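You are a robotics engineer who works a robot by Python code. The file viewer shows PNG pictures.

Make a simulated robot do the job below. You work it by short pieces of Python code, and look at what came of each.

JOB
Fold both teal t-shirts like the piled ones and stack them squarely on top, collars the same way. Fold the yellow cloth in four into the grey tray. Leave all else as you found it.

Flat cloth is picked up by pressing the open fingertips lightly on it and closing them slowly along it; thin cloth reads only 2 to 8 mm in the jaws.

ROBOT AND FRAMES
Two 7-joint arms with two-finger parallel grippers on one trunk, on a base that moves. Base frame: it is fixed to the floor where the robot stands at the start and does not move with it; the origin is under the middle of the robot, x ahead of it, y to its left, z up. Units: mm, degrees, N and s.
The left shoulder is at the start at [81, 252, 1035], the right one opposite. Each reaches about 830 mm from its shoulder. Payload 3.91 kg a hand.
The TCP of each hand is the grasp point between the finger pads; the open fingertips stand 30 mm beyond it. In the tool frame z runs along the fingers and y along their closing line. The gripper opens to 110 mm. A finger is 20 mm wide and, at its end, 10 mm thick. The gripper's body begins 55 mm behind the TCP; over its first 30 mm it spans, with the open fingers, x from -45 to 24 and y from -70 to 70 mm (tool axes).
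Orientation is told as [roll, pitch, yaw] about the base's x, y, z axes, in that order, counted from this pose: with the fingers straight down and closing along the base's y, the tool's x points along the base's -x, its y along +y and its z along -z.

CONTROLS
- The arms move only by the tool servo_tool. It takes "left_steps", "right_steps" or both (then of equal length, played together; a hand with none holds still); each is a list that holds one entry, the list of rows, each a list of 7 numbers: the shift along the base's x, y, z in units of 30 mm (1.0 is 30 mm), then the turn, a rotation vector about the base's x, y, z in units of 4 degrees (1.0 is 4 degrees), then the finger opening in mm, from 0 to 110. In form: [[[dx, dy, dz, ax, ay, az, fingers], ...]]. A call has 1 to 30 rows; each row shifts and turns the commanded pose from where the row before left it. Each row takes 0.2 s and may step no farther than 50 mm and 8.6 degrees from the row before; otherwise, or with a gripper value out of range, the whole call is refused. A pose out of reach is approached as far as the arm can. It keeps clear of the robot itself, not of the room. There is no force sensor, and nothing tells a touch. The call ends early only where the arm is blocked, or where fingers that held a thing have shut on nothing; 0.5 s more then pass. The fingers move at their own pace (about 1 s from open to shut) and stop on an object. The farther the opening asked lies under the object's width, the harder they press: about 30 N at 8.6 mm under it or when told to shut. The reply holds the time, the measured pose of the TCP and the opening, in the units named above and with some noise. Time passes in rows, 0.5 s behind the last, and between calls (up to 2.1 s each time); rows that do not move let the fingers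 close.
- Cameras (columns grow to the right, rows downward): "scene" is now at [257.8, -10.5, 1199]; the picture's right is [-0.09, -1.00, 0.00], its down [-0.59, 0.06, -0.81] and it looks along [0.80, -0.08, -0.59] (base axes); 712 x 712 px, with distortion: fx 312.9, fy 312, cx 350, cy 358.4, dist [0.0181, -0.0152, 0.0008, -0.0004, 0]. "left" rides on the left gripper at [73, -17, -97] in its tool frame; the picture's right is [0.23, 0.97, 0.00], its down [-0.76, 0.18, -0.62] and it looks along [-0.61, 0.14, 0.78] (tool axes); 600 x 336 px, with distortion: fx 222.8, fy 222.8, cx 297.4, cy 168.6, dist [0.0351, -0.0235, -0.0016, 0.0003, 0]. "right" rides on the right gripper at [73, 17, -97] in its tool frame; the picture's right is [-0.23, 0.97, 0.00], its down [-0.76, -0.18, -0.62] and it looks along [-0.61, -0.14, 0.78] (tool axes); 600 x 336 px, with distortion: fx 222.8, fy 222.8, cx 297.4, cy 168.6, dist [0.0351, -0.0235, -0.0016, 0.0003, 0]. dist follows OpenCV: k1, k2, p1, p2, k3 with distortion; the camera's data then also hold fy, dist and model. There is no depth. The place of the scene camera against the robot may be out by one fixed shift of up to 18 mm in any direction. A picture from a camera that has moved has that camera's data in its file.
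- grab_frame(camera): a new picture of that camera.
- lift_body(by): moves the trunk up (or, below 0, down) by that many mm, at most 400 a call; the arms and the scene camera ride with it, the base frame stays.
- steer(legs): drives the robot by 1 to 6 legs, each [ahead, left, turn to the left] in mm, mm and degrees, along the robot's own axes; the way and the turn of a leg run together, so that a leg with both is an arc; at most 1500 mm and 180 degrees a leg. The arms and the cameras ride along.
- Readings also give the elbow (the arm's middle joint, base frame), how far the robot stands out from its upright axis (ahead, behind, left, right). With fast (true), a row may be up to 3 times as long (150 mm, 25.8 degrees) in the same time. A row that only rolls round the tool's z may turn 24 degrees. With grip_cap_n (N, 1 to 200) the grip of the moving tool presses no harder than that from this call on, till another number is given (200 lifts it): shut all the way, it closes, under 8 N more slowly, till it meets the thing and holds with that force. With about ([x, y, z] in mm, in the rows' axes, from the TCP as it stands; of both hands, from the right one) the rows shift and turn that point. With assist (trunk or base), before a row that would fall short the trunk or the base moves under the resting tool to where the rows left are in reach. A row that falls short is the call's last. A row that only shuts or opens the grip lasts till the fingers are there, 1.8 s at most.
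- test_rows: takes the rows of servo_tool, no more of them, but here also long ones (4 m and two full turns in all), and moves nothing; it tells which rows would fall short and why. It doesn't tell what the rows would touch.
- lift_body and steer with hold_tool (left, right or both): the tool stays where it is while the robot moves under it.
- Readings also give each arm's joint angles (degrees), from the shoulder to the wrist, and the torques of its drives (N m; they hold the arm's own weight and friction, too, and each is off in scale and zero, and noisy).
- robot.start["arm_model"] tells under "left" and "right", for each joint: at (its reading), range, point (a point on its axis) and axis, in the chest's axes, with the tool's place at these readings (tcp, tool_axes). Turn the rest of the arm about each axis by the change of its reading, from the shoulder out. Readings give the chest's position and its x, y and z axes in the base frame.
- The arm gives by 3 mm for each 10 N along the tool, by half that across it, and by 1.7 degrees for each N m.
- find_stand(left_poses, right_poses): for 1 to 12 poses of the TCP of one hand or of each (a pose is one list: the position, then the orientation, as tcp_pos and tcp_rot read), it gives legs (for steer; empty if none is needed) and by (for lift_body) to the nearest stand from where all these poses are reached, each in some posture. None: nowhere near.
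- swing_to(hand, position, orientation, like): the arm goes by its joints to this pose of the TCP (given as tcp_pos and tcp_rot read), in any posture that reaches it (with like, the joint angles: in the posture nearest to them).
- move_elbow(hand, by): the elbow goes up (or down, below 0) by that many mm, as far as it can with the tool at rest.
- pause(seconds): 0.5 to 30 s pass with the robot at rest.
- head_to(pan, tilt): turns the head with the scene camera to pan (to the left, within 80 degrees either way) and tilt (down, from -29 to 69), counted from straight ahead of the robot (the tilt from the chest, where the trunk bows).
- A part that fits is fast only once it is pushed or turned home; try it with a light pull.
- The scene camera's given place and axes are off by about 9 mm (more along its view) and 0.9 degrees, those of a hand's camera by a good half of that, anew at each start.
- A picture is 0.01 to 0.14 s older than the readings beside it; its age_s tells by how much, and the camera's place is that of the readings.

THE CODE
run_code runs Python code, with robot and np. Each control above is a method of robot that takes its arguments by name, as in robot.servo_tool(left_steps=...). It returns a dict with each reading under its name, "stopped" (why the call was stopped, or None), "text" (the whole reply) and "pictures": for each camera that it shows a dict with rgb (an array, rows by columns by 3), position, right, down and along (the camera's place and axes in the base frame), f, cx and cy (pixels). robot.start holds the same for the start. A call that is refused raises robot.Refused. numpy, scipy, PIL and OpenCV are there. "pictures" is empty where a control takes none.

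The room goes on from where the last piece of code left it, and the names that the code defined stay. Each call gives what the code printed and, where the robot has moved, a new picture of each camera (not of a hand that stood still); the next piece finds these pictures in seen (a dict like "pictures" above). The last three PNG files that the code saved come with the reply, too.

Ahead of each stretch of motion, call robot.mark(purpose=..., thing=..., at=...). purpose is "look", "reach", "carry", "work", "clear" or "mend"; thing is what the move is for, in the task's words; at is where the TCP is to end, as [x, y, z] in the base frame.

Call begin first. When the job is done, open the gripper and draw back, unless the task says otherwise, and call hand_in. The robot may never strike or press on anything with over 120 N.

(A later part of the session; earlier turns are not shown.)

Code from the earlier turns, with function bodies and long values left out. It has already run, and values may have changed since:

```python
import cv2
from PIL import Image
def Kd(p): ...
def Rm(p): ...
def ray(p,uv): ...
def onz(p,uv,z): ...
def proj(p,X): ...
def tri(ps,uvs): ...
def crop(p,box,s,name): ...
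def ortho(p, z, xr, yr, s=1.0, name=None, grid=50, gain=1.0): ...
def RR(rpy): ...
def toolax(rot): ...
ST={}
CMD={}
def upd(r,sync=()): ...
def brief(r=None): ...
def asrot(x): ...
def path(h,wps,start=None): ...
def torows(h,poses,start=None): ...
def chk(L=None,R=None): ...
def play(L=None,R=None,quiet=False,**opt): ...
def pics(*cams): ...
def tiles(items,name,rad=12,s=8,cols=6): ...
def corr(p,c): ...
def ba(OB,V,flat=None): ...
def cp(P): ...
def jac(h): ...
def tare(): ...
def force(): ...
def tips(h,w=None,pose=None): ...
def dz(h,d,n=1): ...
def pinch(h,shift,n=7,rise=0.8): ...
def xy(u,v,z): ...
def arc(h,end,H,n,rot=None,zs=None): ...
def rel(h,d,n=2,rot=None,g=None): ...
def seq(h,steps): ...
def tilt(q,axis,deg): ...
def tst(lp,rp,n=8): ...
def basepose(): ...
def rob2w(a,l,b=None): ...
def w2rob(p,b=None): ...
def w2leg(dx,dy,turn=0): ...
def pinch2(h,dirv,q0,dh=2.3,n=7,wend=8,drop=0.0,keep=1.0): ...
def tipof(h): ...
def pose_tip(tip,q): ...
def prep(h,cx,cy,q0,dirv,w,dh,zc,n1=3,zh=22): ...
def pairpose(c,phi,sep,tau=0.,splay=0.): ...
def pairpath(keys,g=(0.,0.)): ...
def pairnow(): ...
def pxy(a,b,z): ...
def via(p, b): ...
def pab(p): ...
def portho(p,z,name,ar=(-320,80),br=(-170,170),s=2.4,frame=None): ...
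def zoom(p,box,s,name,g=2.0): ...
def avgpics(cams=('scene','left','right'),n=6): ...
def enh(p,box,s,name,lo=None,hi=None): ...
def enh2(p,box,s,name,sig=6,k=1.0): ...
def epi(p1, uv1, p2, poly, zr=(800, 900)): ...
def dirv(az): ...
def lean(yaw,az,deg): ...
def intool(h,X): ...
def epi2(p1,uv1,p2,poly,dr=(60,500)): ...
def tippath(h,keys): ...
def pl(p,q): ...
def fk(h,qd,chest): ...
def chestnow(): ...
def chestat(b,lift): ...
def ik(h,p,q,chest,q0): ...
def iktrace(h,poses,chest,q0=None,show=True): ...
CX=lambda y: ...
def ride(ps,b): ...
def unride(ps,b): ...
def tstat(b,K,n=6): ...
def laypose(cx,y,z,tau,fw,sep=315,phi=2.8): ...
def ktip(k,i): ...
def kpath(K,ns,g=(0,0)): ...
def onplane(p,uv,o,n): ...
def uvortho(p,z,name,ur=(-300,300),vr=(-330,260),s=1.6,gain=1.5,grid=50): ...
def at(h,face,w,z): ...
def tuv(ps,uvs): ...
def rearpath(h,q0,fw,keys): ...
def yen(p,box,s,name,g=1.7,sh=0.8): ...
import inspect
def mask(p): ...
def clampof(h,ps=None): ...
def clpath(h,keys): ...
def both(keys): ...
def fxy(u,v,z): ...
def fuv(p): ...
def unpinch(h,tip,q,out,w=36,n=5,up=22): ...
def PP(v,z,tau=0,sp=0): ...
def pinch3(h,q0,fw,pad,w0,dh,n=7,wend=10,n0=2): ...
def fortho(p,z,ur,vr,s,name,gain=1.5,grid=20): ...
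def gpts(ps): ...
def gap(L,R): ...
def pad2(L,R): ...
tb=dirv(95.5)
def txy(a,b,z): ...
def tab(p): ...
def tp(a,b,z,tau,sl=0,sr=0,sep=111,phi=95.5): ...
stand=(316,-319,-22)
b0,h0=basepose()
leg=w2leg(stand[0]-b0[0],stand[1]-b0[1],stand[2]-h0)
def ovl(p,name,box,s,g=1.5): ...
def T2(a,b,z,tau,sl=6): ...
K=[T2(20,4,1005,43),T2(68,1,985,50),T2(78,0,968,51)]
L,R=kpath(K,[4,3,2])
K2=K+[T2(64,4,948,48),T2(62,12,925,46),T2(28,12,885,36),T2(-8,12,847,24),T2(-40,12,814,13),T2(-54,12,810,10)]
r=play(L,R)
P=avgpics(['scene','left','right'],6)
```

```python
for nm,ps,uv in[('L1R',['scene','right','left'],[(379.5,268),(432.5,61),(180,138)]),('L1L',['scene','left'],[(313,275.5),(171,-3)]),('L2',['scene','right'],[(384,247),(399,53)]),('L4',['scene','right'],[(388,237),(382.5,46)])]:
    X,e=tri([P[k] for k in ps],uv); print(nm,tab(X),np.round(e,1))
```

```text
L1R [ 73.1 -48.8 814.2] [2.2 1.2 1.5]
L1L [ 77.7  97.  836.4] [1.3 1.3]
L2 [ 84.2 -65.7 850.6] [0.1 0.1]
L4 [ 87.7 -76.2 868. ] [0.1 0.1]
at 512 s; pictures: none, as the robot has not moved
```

```python
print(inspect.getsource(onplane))
for uv in[(236,51),(247,61),(275,78)]:
    for b in(55,65,75): print(uv,b,tab(onplane(P['left'],[uv],txy(0,b,0),tb)[0]))
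for uv in[(382.5,46),(380,58),(399,53),(394,52),(284,108),(308,108),(303,103),(330,84),(350,70)]:
    print(uv,[tab(onplane(P['right'],[uv],txy(0,b,0),tb)[0]).tolist() for b in(-66,-74)])
for a,z,tau in[(88,932,52),(88,915,52),(84,905,50)]:
    k=T2(a,6,z,tau); print(a,z,tau); tst([k[0]],[k[1]])
```

```text
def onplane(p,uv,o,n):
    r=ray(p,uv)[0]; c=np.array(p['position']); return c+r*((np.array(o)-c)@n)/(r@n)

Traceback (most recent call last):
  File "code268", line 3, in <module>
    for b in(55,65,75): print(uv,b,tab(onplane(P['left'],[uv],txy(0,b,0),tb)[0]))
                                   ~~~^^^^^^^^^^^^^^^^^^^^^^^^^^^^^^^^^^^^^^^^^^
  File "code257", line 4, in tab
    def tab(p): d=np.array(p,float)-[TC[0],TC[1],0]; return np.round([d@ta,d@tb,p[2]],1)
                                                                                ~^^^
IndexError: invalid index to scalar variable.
at 512 s; pictures: none, as the robot has not moved
```

```python
for uv in[(236,51),(247,61),(275,78)]:
    print(uv,[tab(onplane(P['left'],uv,txy(0,b,0),tb)).tolist() for b in(55,65,75)])
for uv in[(382.5,46),(380,58),(399,53),(394,52),(284,108),(308,108),(303,103),(330,84),(350,70)]:
    print(uv,[tab(onplane(P['right'],uv,txy(0,b,0),tb)).tolist() for b in(-66,-74)])
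for a,z,tau in[(88,932,52),(88,915,52),(84,905,50)]:
    k=T2(a,6,z,tau); print(a,z,tau); tst([k[0]],[k[1]])
```

```text
(236, 51) [[132.7, 55.0, 842.8], [114.9, 65.0, 864.3], [97.0, 75.0, 885.8]]
(247, 61) [[127.5, 55.0, 865.1], [110.3, 65.0, 884.2], [93.0, 75.0, 903.2]]
(275, 78) [[128.1, 55.0, 902.3], [110.8, 65.0, 917.1], [93.5, 75.0, 931.9]]
(382.5, 46) [[111.8, -66.0, 833.6], [92.9, -74.0, 860.7]]
(380, 58) [[92.7, -66.0, 864.3], [76.3, -74.0, 887.3]]
(399, 53) [[83.6, -66.0, 851.8], [68.4, -74.0, 876.5]]
(394, 52) [[89.5, -66.0, 849.5], [73.6, -74.0, 874.5]]
(284, 108) [[98.2, -66.0, 963.3], [81.1, -74.0, 973.2]]
(308, 108) [[81.1, -66.0, 955.9], [66.3, -74.0, 966.7]]
(303, 103) [[90.7, -66.0, 952.1], [74.6, -74.0, 963.4]]
(330, 84) [[96.0, -66.0, 920.4], [79.2, -74.0, 935.9]]
(350, 70) [[100.4, -66.0, 892.7], [83.1, -74.0, 911.9]]
88 932 52
every row is in reach
88 915 52
every row is in reach
84 905 50
every row is in reach
at 512 s; pictures: scene
```

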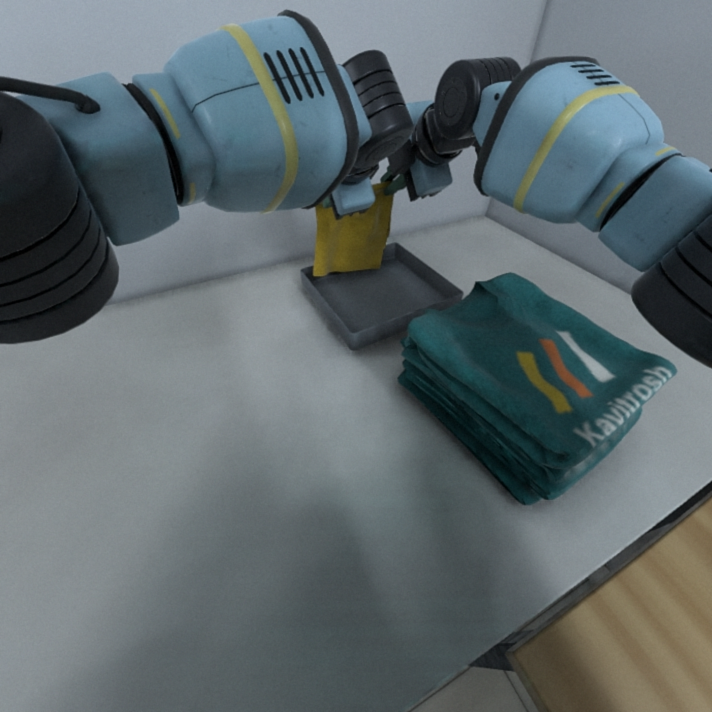

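```python
K=[T2(82,0,959,51),T2(66,0,940,49),T2(69,6,924,50),T2(64,10,908,48),T2(52,10,893,45)]
Kr=[T2(24,10,865,37),T2(-6,10,836,26),T2(-28,10,814,17),T2(-44,10,811,14)]
chk(*kpath(K+Kr,[3]*9))
L,R=kpath(K,[2,3,3,2,2])
robot.mark(purpose='carry',thing='yellow cloth',at=Kr[-2][1][0].round().tolist())
r=play(L,R)
P=avgpics(['scene','left','right'],6)
yen(P['right'],(250,0,470,220),4.5,'a.png',g=1.6); yen(P['left'],(130,0,350,220),4.5,'b.png',g=1.6); yen(P['scene'],(290,180,470,350),5.5,'c.png',g=1.6)
```

```text
left 27 max step 12.9 max turn 3.68
right 27 max step 12.9 max turn 3.68
every row is in reach
left [1015.3, -581.9, 914.2] [45.3, -4.0, -89.0] w 4.0 err [0.1 0.1 0.1] q [132.6, -3.0, -106.7, 51.6, 62.4, -71.5, -2.0] tq [21.21, 1.07, 5.14, -4.12, -0.6, -0.46, -0.24] el [770.9, -288.0, 1079.0]
right [1025.6, -694.5, 914.1] [-45.0, 0.1, 95.5] w 9.1 err [-0.4  0.6 -0.1] q [120.4, 11.1, -78.6, 47.0, 73.5, -51.0, -80.7] tq [28.97, 0.15, 6.12, 0.62, -0.33, 0.55, 0.15] el [586.9, -745.1, 1023.1]
t 515.0 base [314.1, -320.5, -22.3] chest [374.0, -346.8, 1047.7] out [830.0, 320.0, 310.0, 360.0]
at 515 s; pictures: scene, right, left, a.png, b.png, c.png
```

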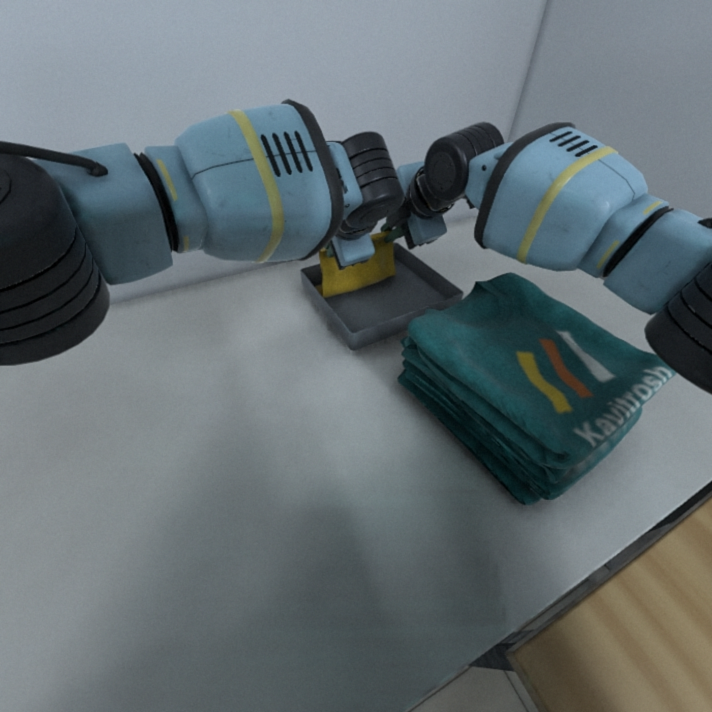

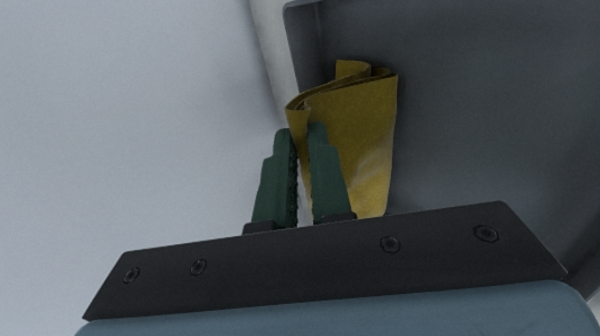

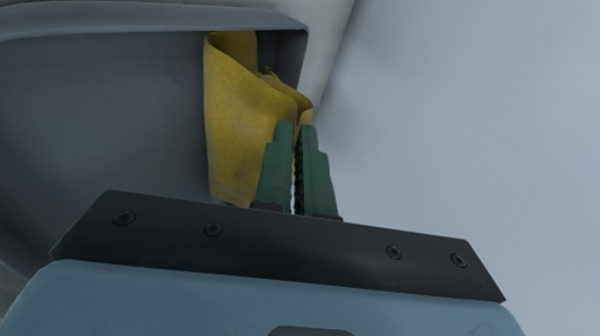

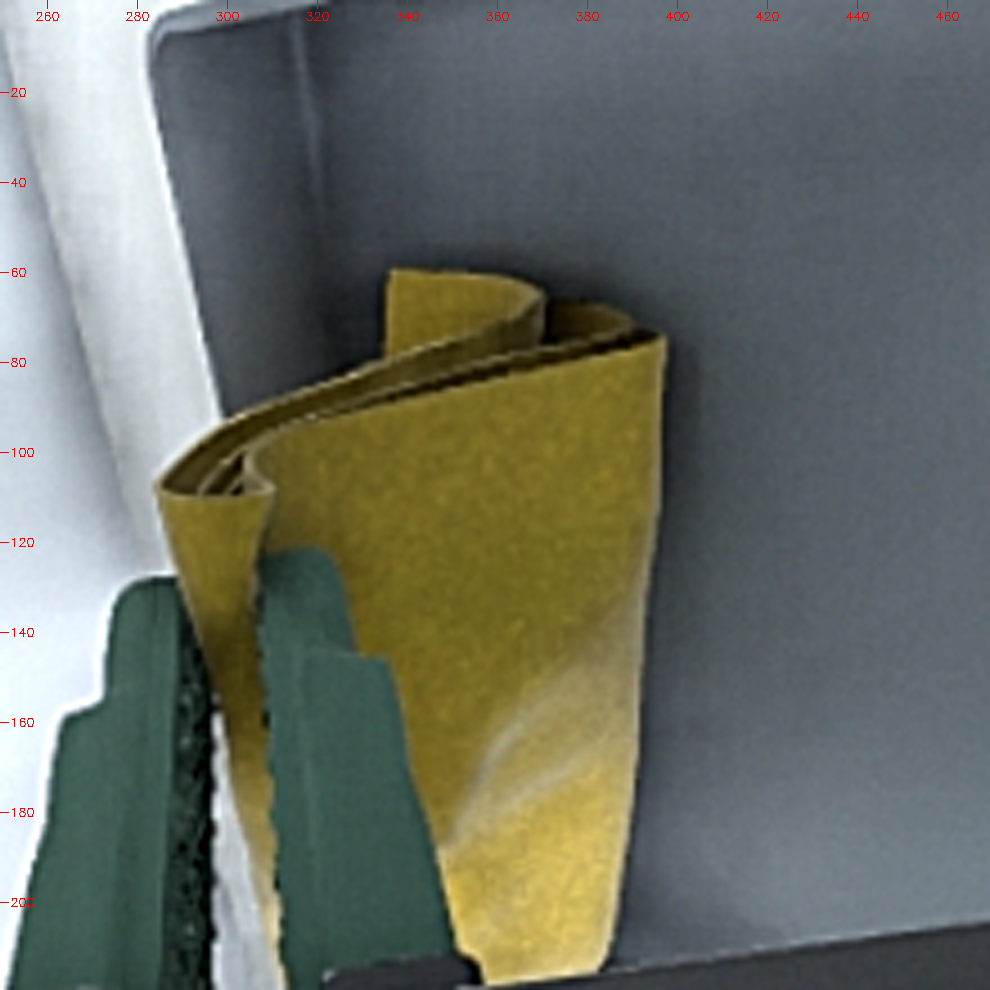

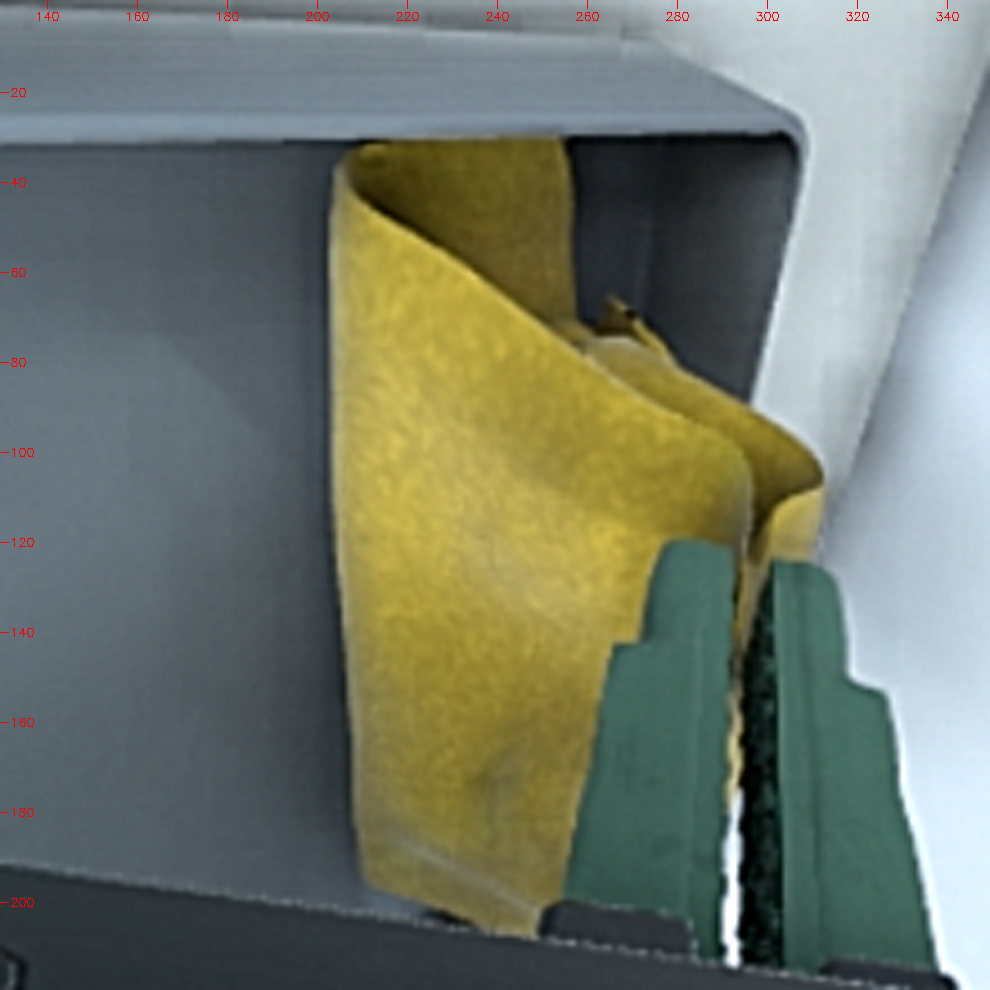

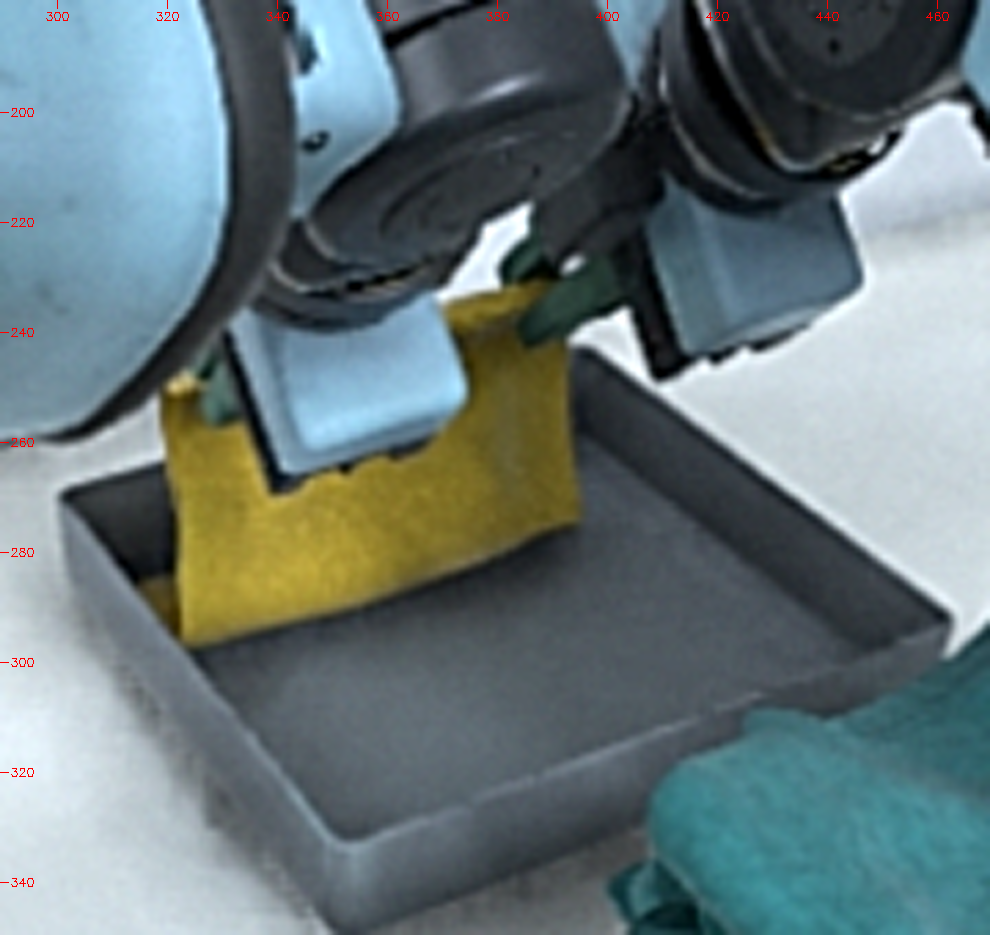

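```python
print('right cam',[tab(x).tolist() for x in onz(P['right'],[(336,59),(336,78),(362,61),(375,67),(390,70),(397,74),(322,40)],807)])
print('left cam',[tab(x).tolist() for x in onz(P['left'],[(254,31),(257,70),(210,32),(265,66),(273,60)],806)])
print('scene',[tab(x).tolist() for x in onz(P['scene'],[(315,285),(323,297),(395,274)],808)])
```

```text
right cam [[87.2, -61.7, 807.0], [89.6, -45.3, 807.0], [61.4, -60.1, 807.0], [50.0, -55.7, 807.0], [37.7, -53.7, 807.0], [32.2, -51.0, 807.0], [100.2, -77.1, 807.0]]
left cam [[81.1, 97.6, 806.0], [87.3, 66.0, 806.0], [43.6, 97.4, 806.0], [96.2, 68.6, 806.0], [105.1, 73.2, 806.0]]
scene [[86.5, 93.3, 808.0], [41.7, 96.0, 808.0], [42.3, -70.0, 808.0]]
at 515 s; pictures: none, as the robot has not moved
```

```python
Kr=[T2(25,9,866,38),T2(-1,8,838,27),T2(-21,8,816,18)]
L,R=kpath(Kr,[3,3,3]); chk(L,R)
print(min(tab(x)[0] for x in gpts(R[-1]) if x[2]<945), gpts(R[-1])[:,2].min())
robot.mark(purpose='carry',thing='yellow cloth',at=R[-1][0].round().tolist())
r=play(L,R)
P=avgpics(['scene','left','right'],6)
yen(P['right'],(130,20,400,230),4,'a.png',g=1.7); yen(P['left'],(220,20,490,230),4,'b.png',g=1.7); yen(P['scene'],(290,200,470,360),5.5,'c.png',g=1.6)
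```

```text
left 9 max step 11.4 max turn 3.68
right 9 max step 11.4 max turn 3.68
every row is in reach
-130.8 812.2917960675006
left [954.4, -589.4, 844.2] [18.3, -5.9, -86.6] w 3.9 err [-0.2  0.4 -0.2] q [125.7, -3.4, -97.9, 46.8, 80.2, -75.8, -10.7] tq [21.42, 0.1, 5.3, -2.26, -0.34, -0.42, -0.28] el [772.2, -292.0, 1044.0]
right [965.3, -702.2, 844.2] [-18.1, -0.2, 95.6] w 9.0 err [-0.1  0.7 -0.3] q [119.8, 6.6, -80.8, 37.3, 80.1, -74.0, -87.6] tq [28.43, 0.47, 4.47, 1.34, -0.47, 0.24, 0.24] el [597.9, -721.0, 1018.1]
t 517.4 base [314.1, -320.5, -22.3] chest [373.9, -346.8, 1047.5] out [790.0, 320.0, 310.0, 330.0]
at 517 s; pictures: scene, right, left, a.png, b.png, c.png
```

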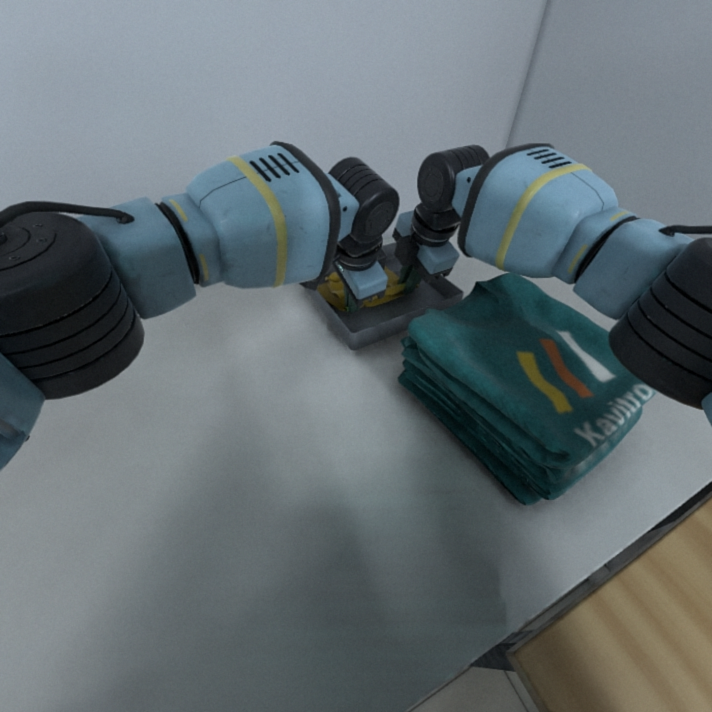

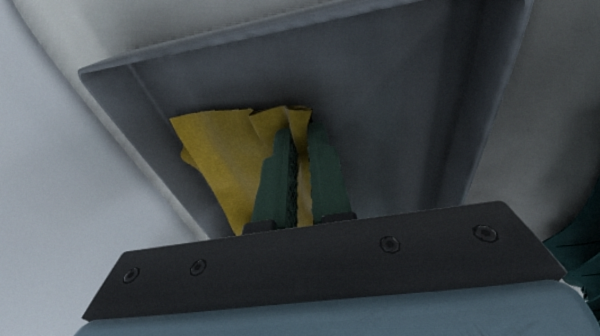

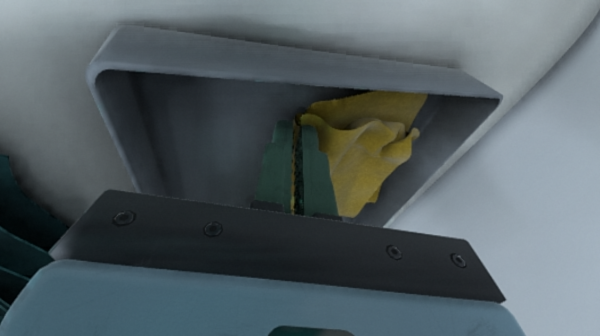

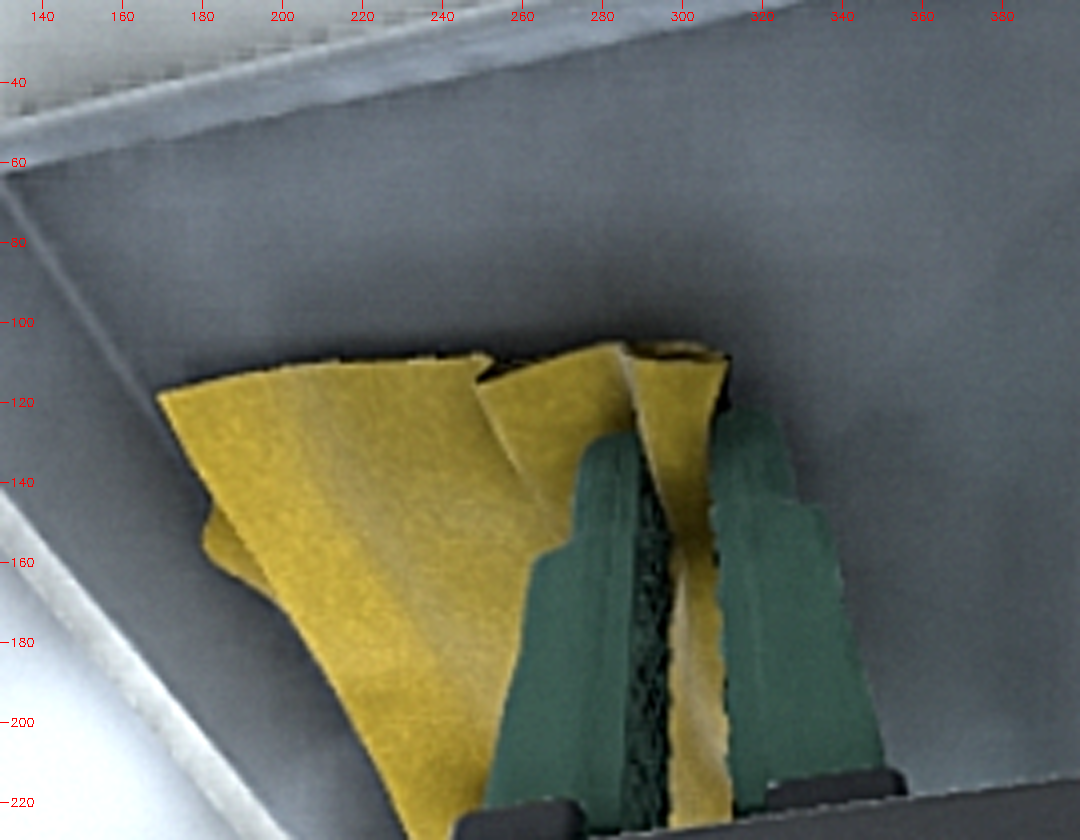

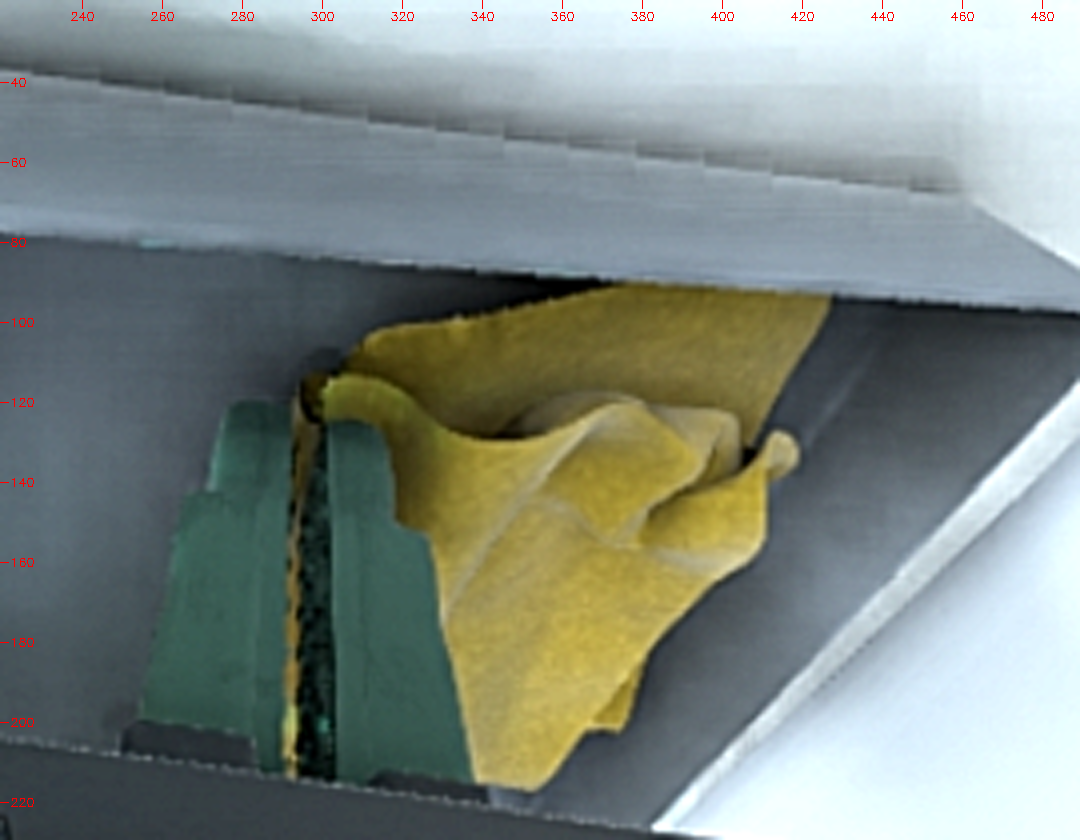

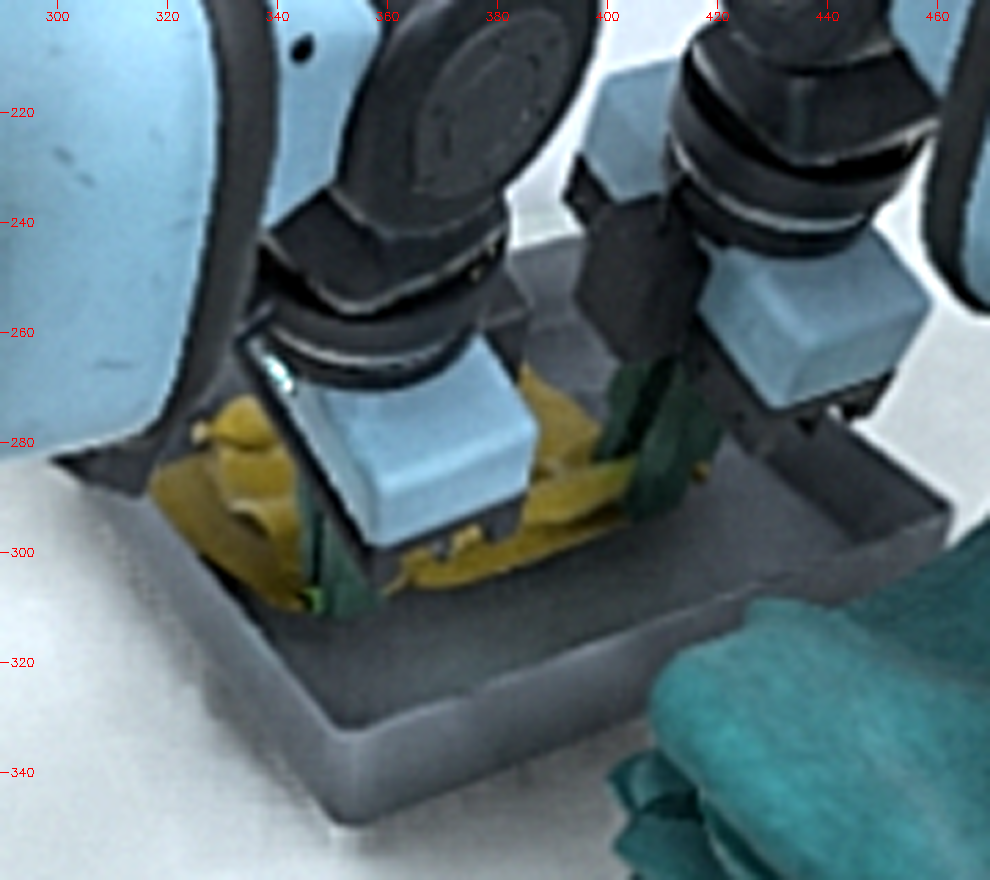

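```python
print(ST, CMD)
from PIL import Image
P=avgpics(['scene','left','right'],3)
for k in P: Image.fromarray(np.uint8(P[k]['rgb'])).resize((P[k]['rgb'].shape[1]*2,P[k]['rgb'].shape[0]*2),Image.LANCZOS).save(f'c_{k}.png')
```

```text
{'t': 517.4, 'left_tcp_pos': [954.4, -589.4, 844.2], 'left_tcp_rot': [18.3, -5.9, -86.6], 'left_grip_width': 3.9, 'left_joint angles': [125.7, -3.4, -97.9, 46.8, 80.2, -75.8, -10.7], 'left_joint torques': [21.42, 0.1, 5.3, -2.26, -0.34, -0.42, -0.28], 'left_elbow': [772.2, -292.0, 1044.0], 'right_tcp_pos': [965.3, -702.2, 844.2], 'right_tcp_rot': [-18.1, -0.2, 95.6], 'right_grip_width': 9.0, 'right_joint angles': [119.8, 6.6, -80.8, 37.3, 80.1, -74.0, -87.6], 'right_joint torques': [28.43, 0.47, 4.47, 1.34, -0.47, 0.24, 0.24], 'right_elbow': [597.9, -721.0, 1018.1], 'trunk travel left (down, up)': [-298.0, 217.0], 'robot x, y, heading': [314.1, -320.5, -22.3], 'stands out': [790.0, 320.0, 310.0, 330.0], 'chest position': [373.9, -346.8, 1047.5], 'chest axes': [[0.7689, -0.317, -0.5553], [0.3811, 0.9245, 0.0], [0.5134, -0.2117, 0.8316]], 'head pan, tilt': [0.0, 48.0], 'arm_model': {'left': {'at': [140.56, 48.12, -86.89, 120.11, 107.59, -97.59, 73.62], 'range': [[-66.0, 170.0], [-23.0, 147.0], [-147.0, 147.0], [2.0, 144.0], [-164.0, 164.0], [-115.0, 115.0], [-172.0, 172.0]], 'point': [[20.0, 182.0, 0.0], [20.0, 252.0, 0.0], [62.3, 326.3, 51.5], [174.1, 479.8, 189.8], [207.2, 395.7, 238.7], [240.5, 197.2, 294.7], [271.2, 197.1, 249.0]], 'axis': [[0.0, -1.0, 0.0], [-0.7723, 0.0, 0.6353], [-0.4241, -0.7445, -0.5155], [0.7968, -0.0363, -0.6031], [-0.1595, 0.9502, -0.2679], [-0.7963, -0.2842, -0.5339], [-0.5572, 0.0015, 0.8303]], 'slides': [False, False, False, False, False, False, False], 'tcp': [346.4, 196.9, 136.9], 'tool_axes': [[-0.8303, -0.0023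, -0.5572], [-0.001, 1.0, -0.0025], [0.5572, -0.0015, -0.8303]]}, 'right': {'at': [138.32, 36.29, -83.05, 119.32, 108.07, -97.45, 85.04], 'range': [[-66.0, 170.0], [-23.0, 147.0], [-147.0, 147.0], [2.0, 144.0], [-164.0, 164.0], [-115.0, 115.0], [-172.0, 172.0]], 'point': [[20.0, -182.0, 0.0], [20.0, -252.0, 0.0], [73.5, -311.1, 60.1], [207.4, -425.0, 215.9], [225.7, -331.6, 254.8], [225.6, -125.3, 287.8], [256.1, -125.2, 242.1]], 'axis': [[0.0, -1.0, 0.0], [0.7469, 0.0, -0.6649], [0.536, -0.5918, 0.6021], [-0.7891, -0.0976, 0.6065], [-0.0007, 0.9874, 0.158], [0.8288, -0.0878, 0.5526], [0.5549, 0.0021, -0.8319]], 'slides': [False, False, False, False, False, False, False], 'tcp': [331.0, -124.9, 129.8], 'tool_axes': [[-0.8319, 0.0013, -0.5549], [-0.0001, 1.0, 0.0025], [0.5549, 0.0021, -0.8319]]}}, "left joints allow a turn about the tool's z of": [160.0, -180.0], "right joints allow a turn about the tool's z of": [260.0, -80.0], 'left hand out of reach, approached as far as the arm can': "row 8 (row 8: the arm would meet the robot's body; short by 4.0 mm and 1.0 degrees)", 'stopped in row 7 (left hand)': 'the held thing left the tool; the commanded pose is now the measured one'} {'left': (array([ 954.55659849, -589.81620569,  844.37539588]), Rotation.from_matrix(array([[ 0.06316834,  0.94667804, -0.31592792],
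                            [-0.99303923,  0.09115473,  0.07459152],
                            [ 0.09941248,  0.30901699,  0.94584653]])), 0.0), 'right': (array([ 965.3975614 , -702.93377017,  844.53169549]), Rotation.from_matrix(array([[-9.58457525e-02, -9.46678041e-01, -3.07594341e-01],
                            [ 9.95396198e-01, -9.11547275e-02, -2.96179664e-02],
                            [-2.77555756e-17, -3.09016994e-01,  9.51056516e-01]])), 0.0)}
at 517 s; pictures: c_scene.png, c_left.png, c_right.png
```

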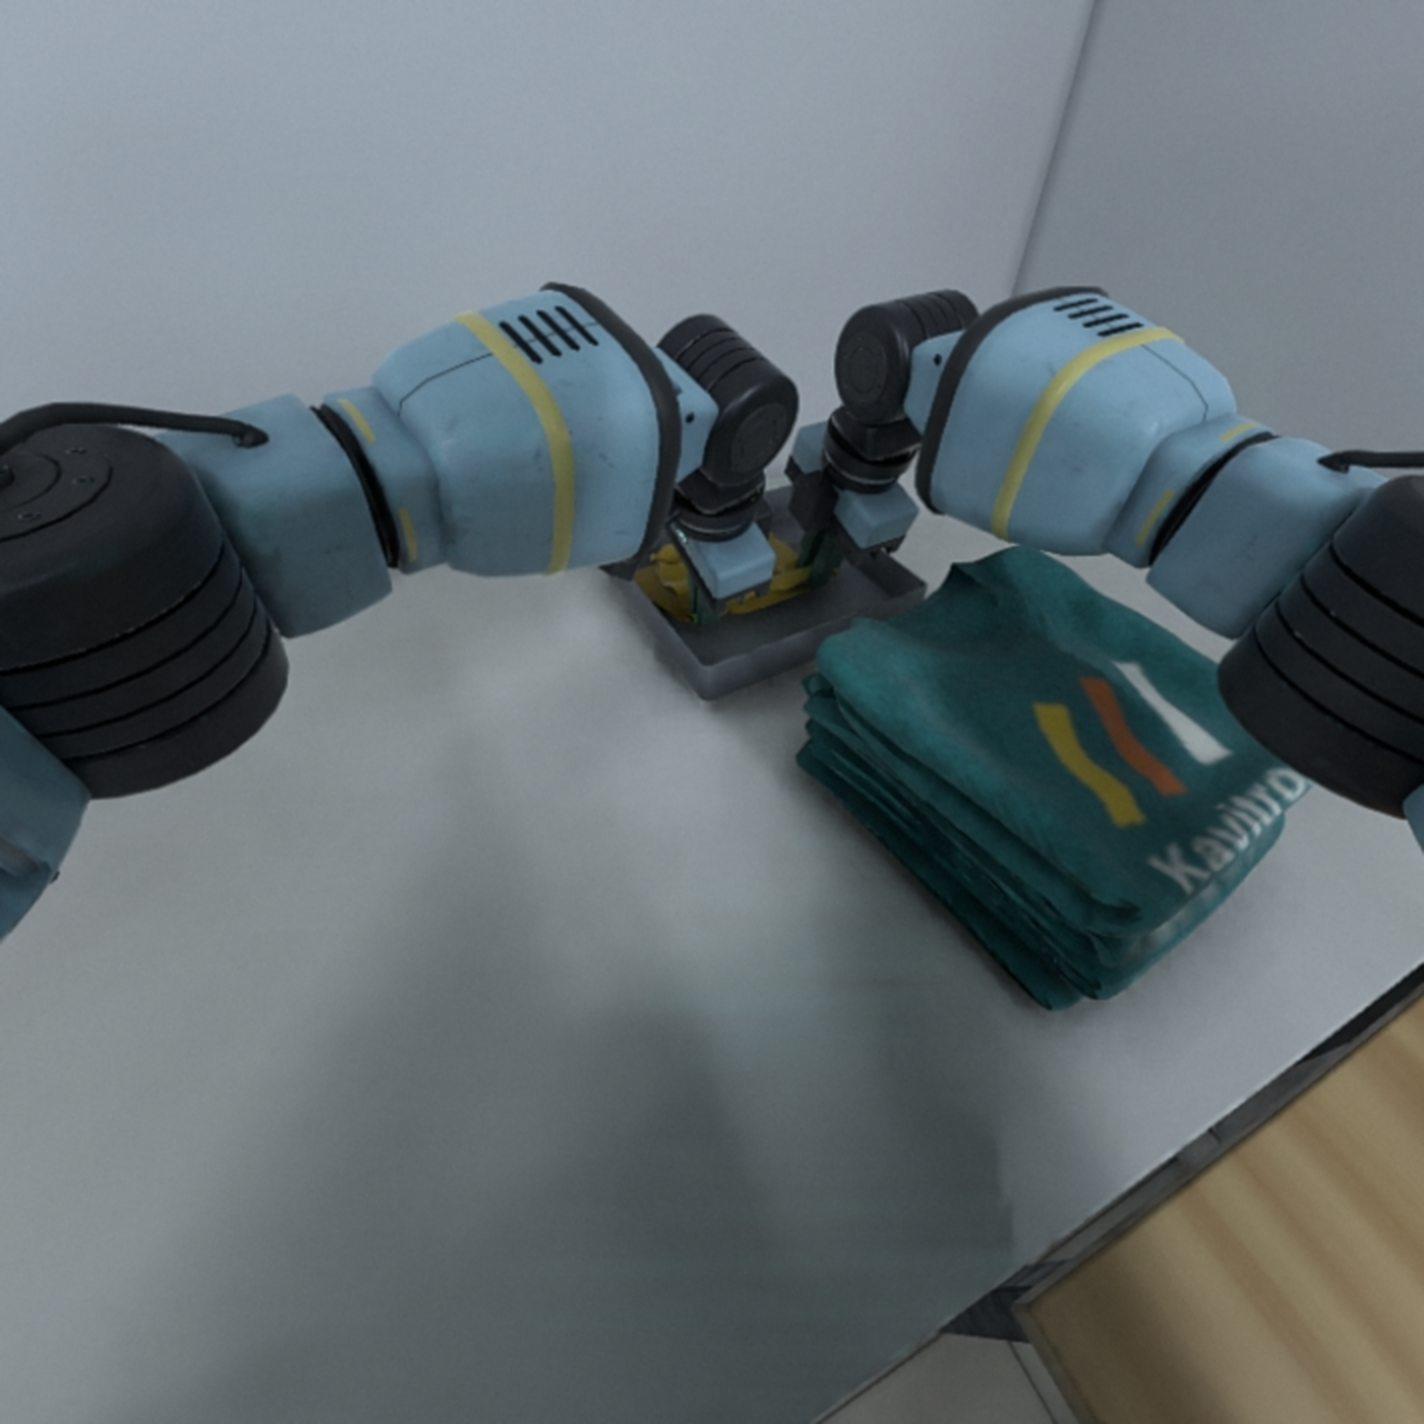

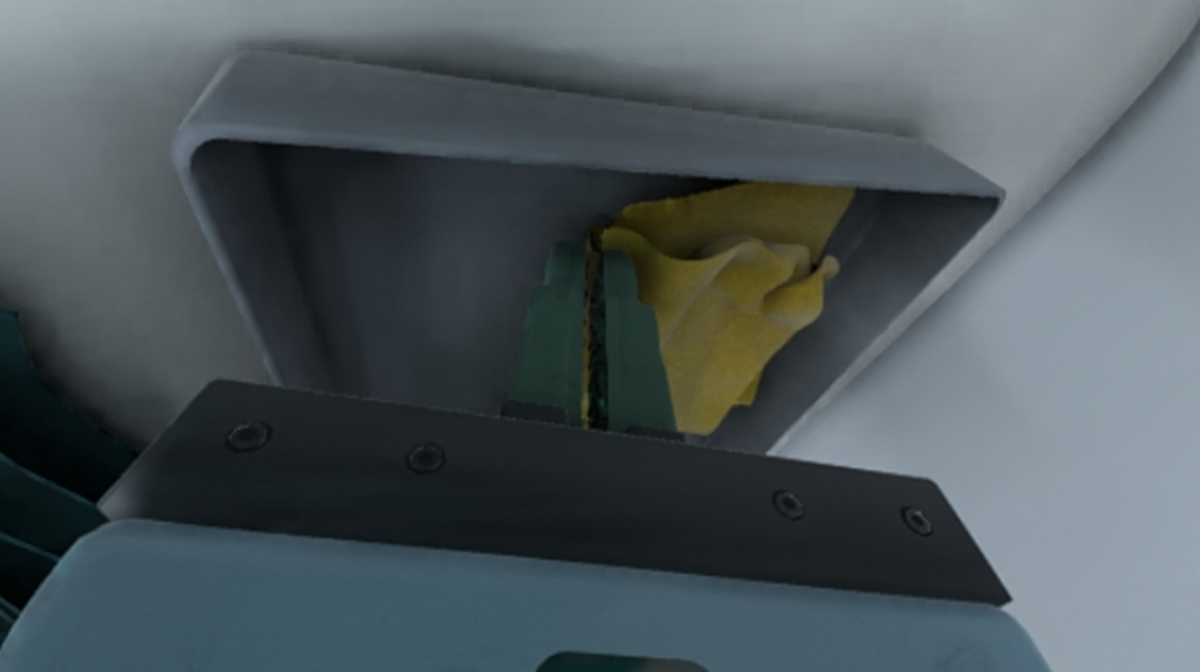

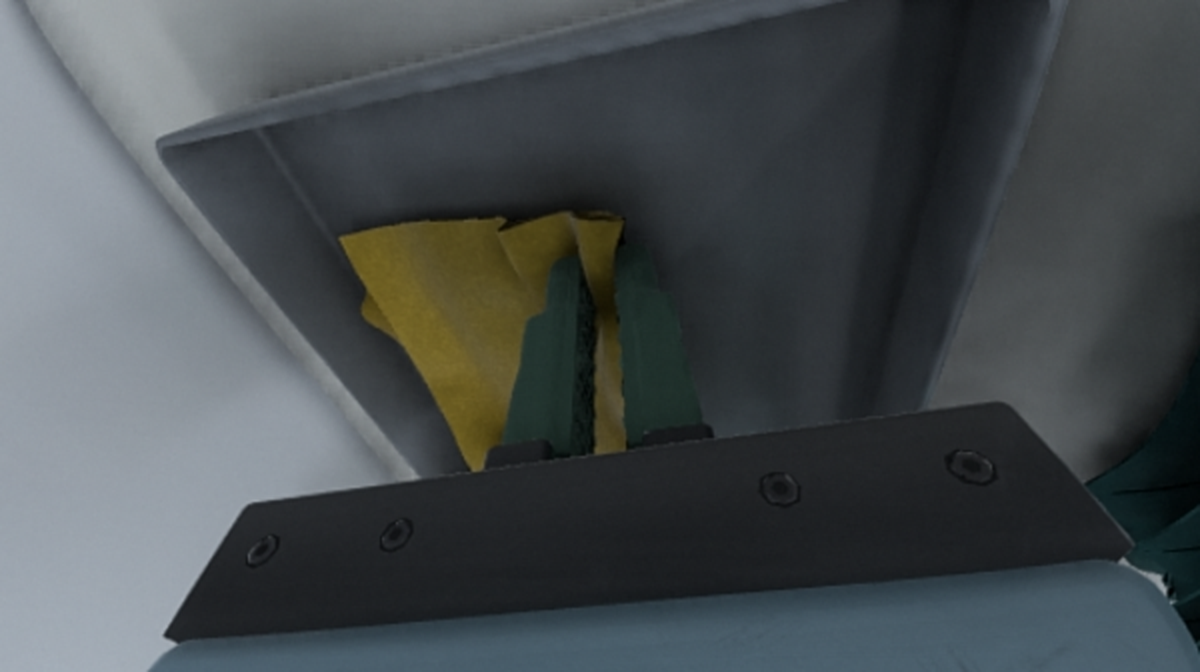

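```python
K=[T2(-32,9,814,16),T2(-43,10,811.5,14)]
L,R=kpath(K,[3,3]); chk(L,R); print(gap(L,R))
for i,h in enumerate(('left','right')):
    g=gpts((L,R)[i][-1]); gt=np.array([tab(x) for x in g]); m=gt[:,2]<945
    print(h,'min a below 945',gt[m,0].min(),'min z',gt[:,2].min())
```

```text
left 6 max step 3.3 max turn 0.68
right 6 max step 3.3 max turn 0.68
every row is in reach
[30, 30, 30, 30, 30, 30]
left min a below 945 -145.7 min z 807.6
right min a below 945 -144.8 min z 808.6
at 517 s; pictures: scene
```

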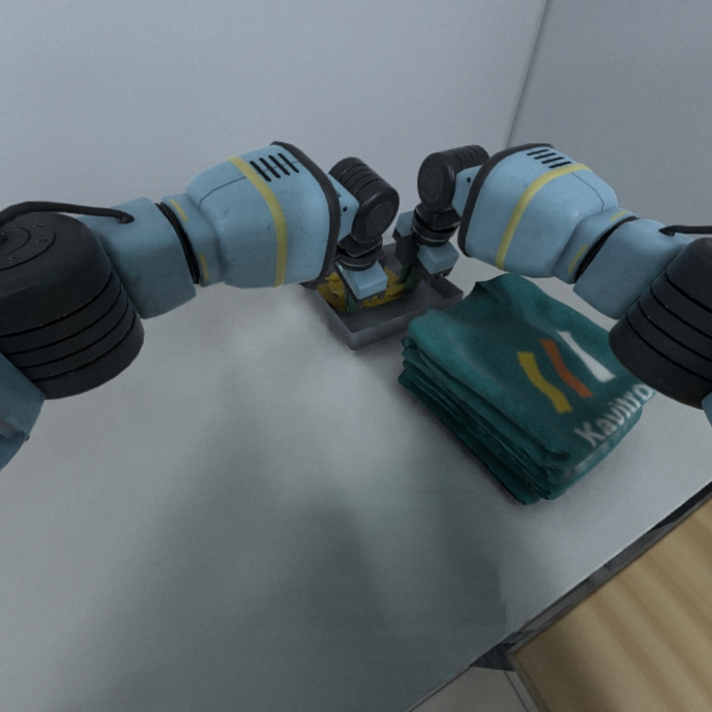

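```python
K=[T2(-31,9,814,16),T2(-41,10,812,14)]
L,R=kpath(K,[3,3])
robot.mark(purpose='carry',thing='yellow cloth',at=[float(x) for x in R[-1][0]])
r=play(L,R)
P=avgpics(['scene','left','right'],4)
yen(P['left'],(200,60,480,250),4,'l.png'); yen(P['right'],(130,60,410,250),4,'r.png'); yen(P['scene'],(280,220,480,360),5,'s.png')
```

```text
left [937.1, -590.1, 842.3] [14.3, -5.8, -86.3] w 4.0 err [ 0.7 -0.5  1.4] q [125.2, -2.8, -96.0, 48.5, 82.2, -77.9, -10.2] tq [18.86, -0.18, 5.51, -1.64, 0.08, -0.41, -0.25] el [774.0, -288.9, 1042.1]
right [947.2, -702.9, 841.3] [-14.1, 0.1, 95.7] w 9.1 err [-0.1 -0.2  0.2] q [119.7, 8.5, -81.3, 41.4, 80.1, -78.3, -85.5] tq [27.63, -0.82, 5.12, 0.87, -0.24, 0.03, 0.15] el [594.0, -731.0, 1017.1]
t 519.0 base [314.1, -320.5, -22.3] chest [373.7, -346.8, 1047.5] out [780.0, 320.0, 310.0, 340.0]
at 519 s; pictures: scene, right, left, l.png, r.png, s.png
```

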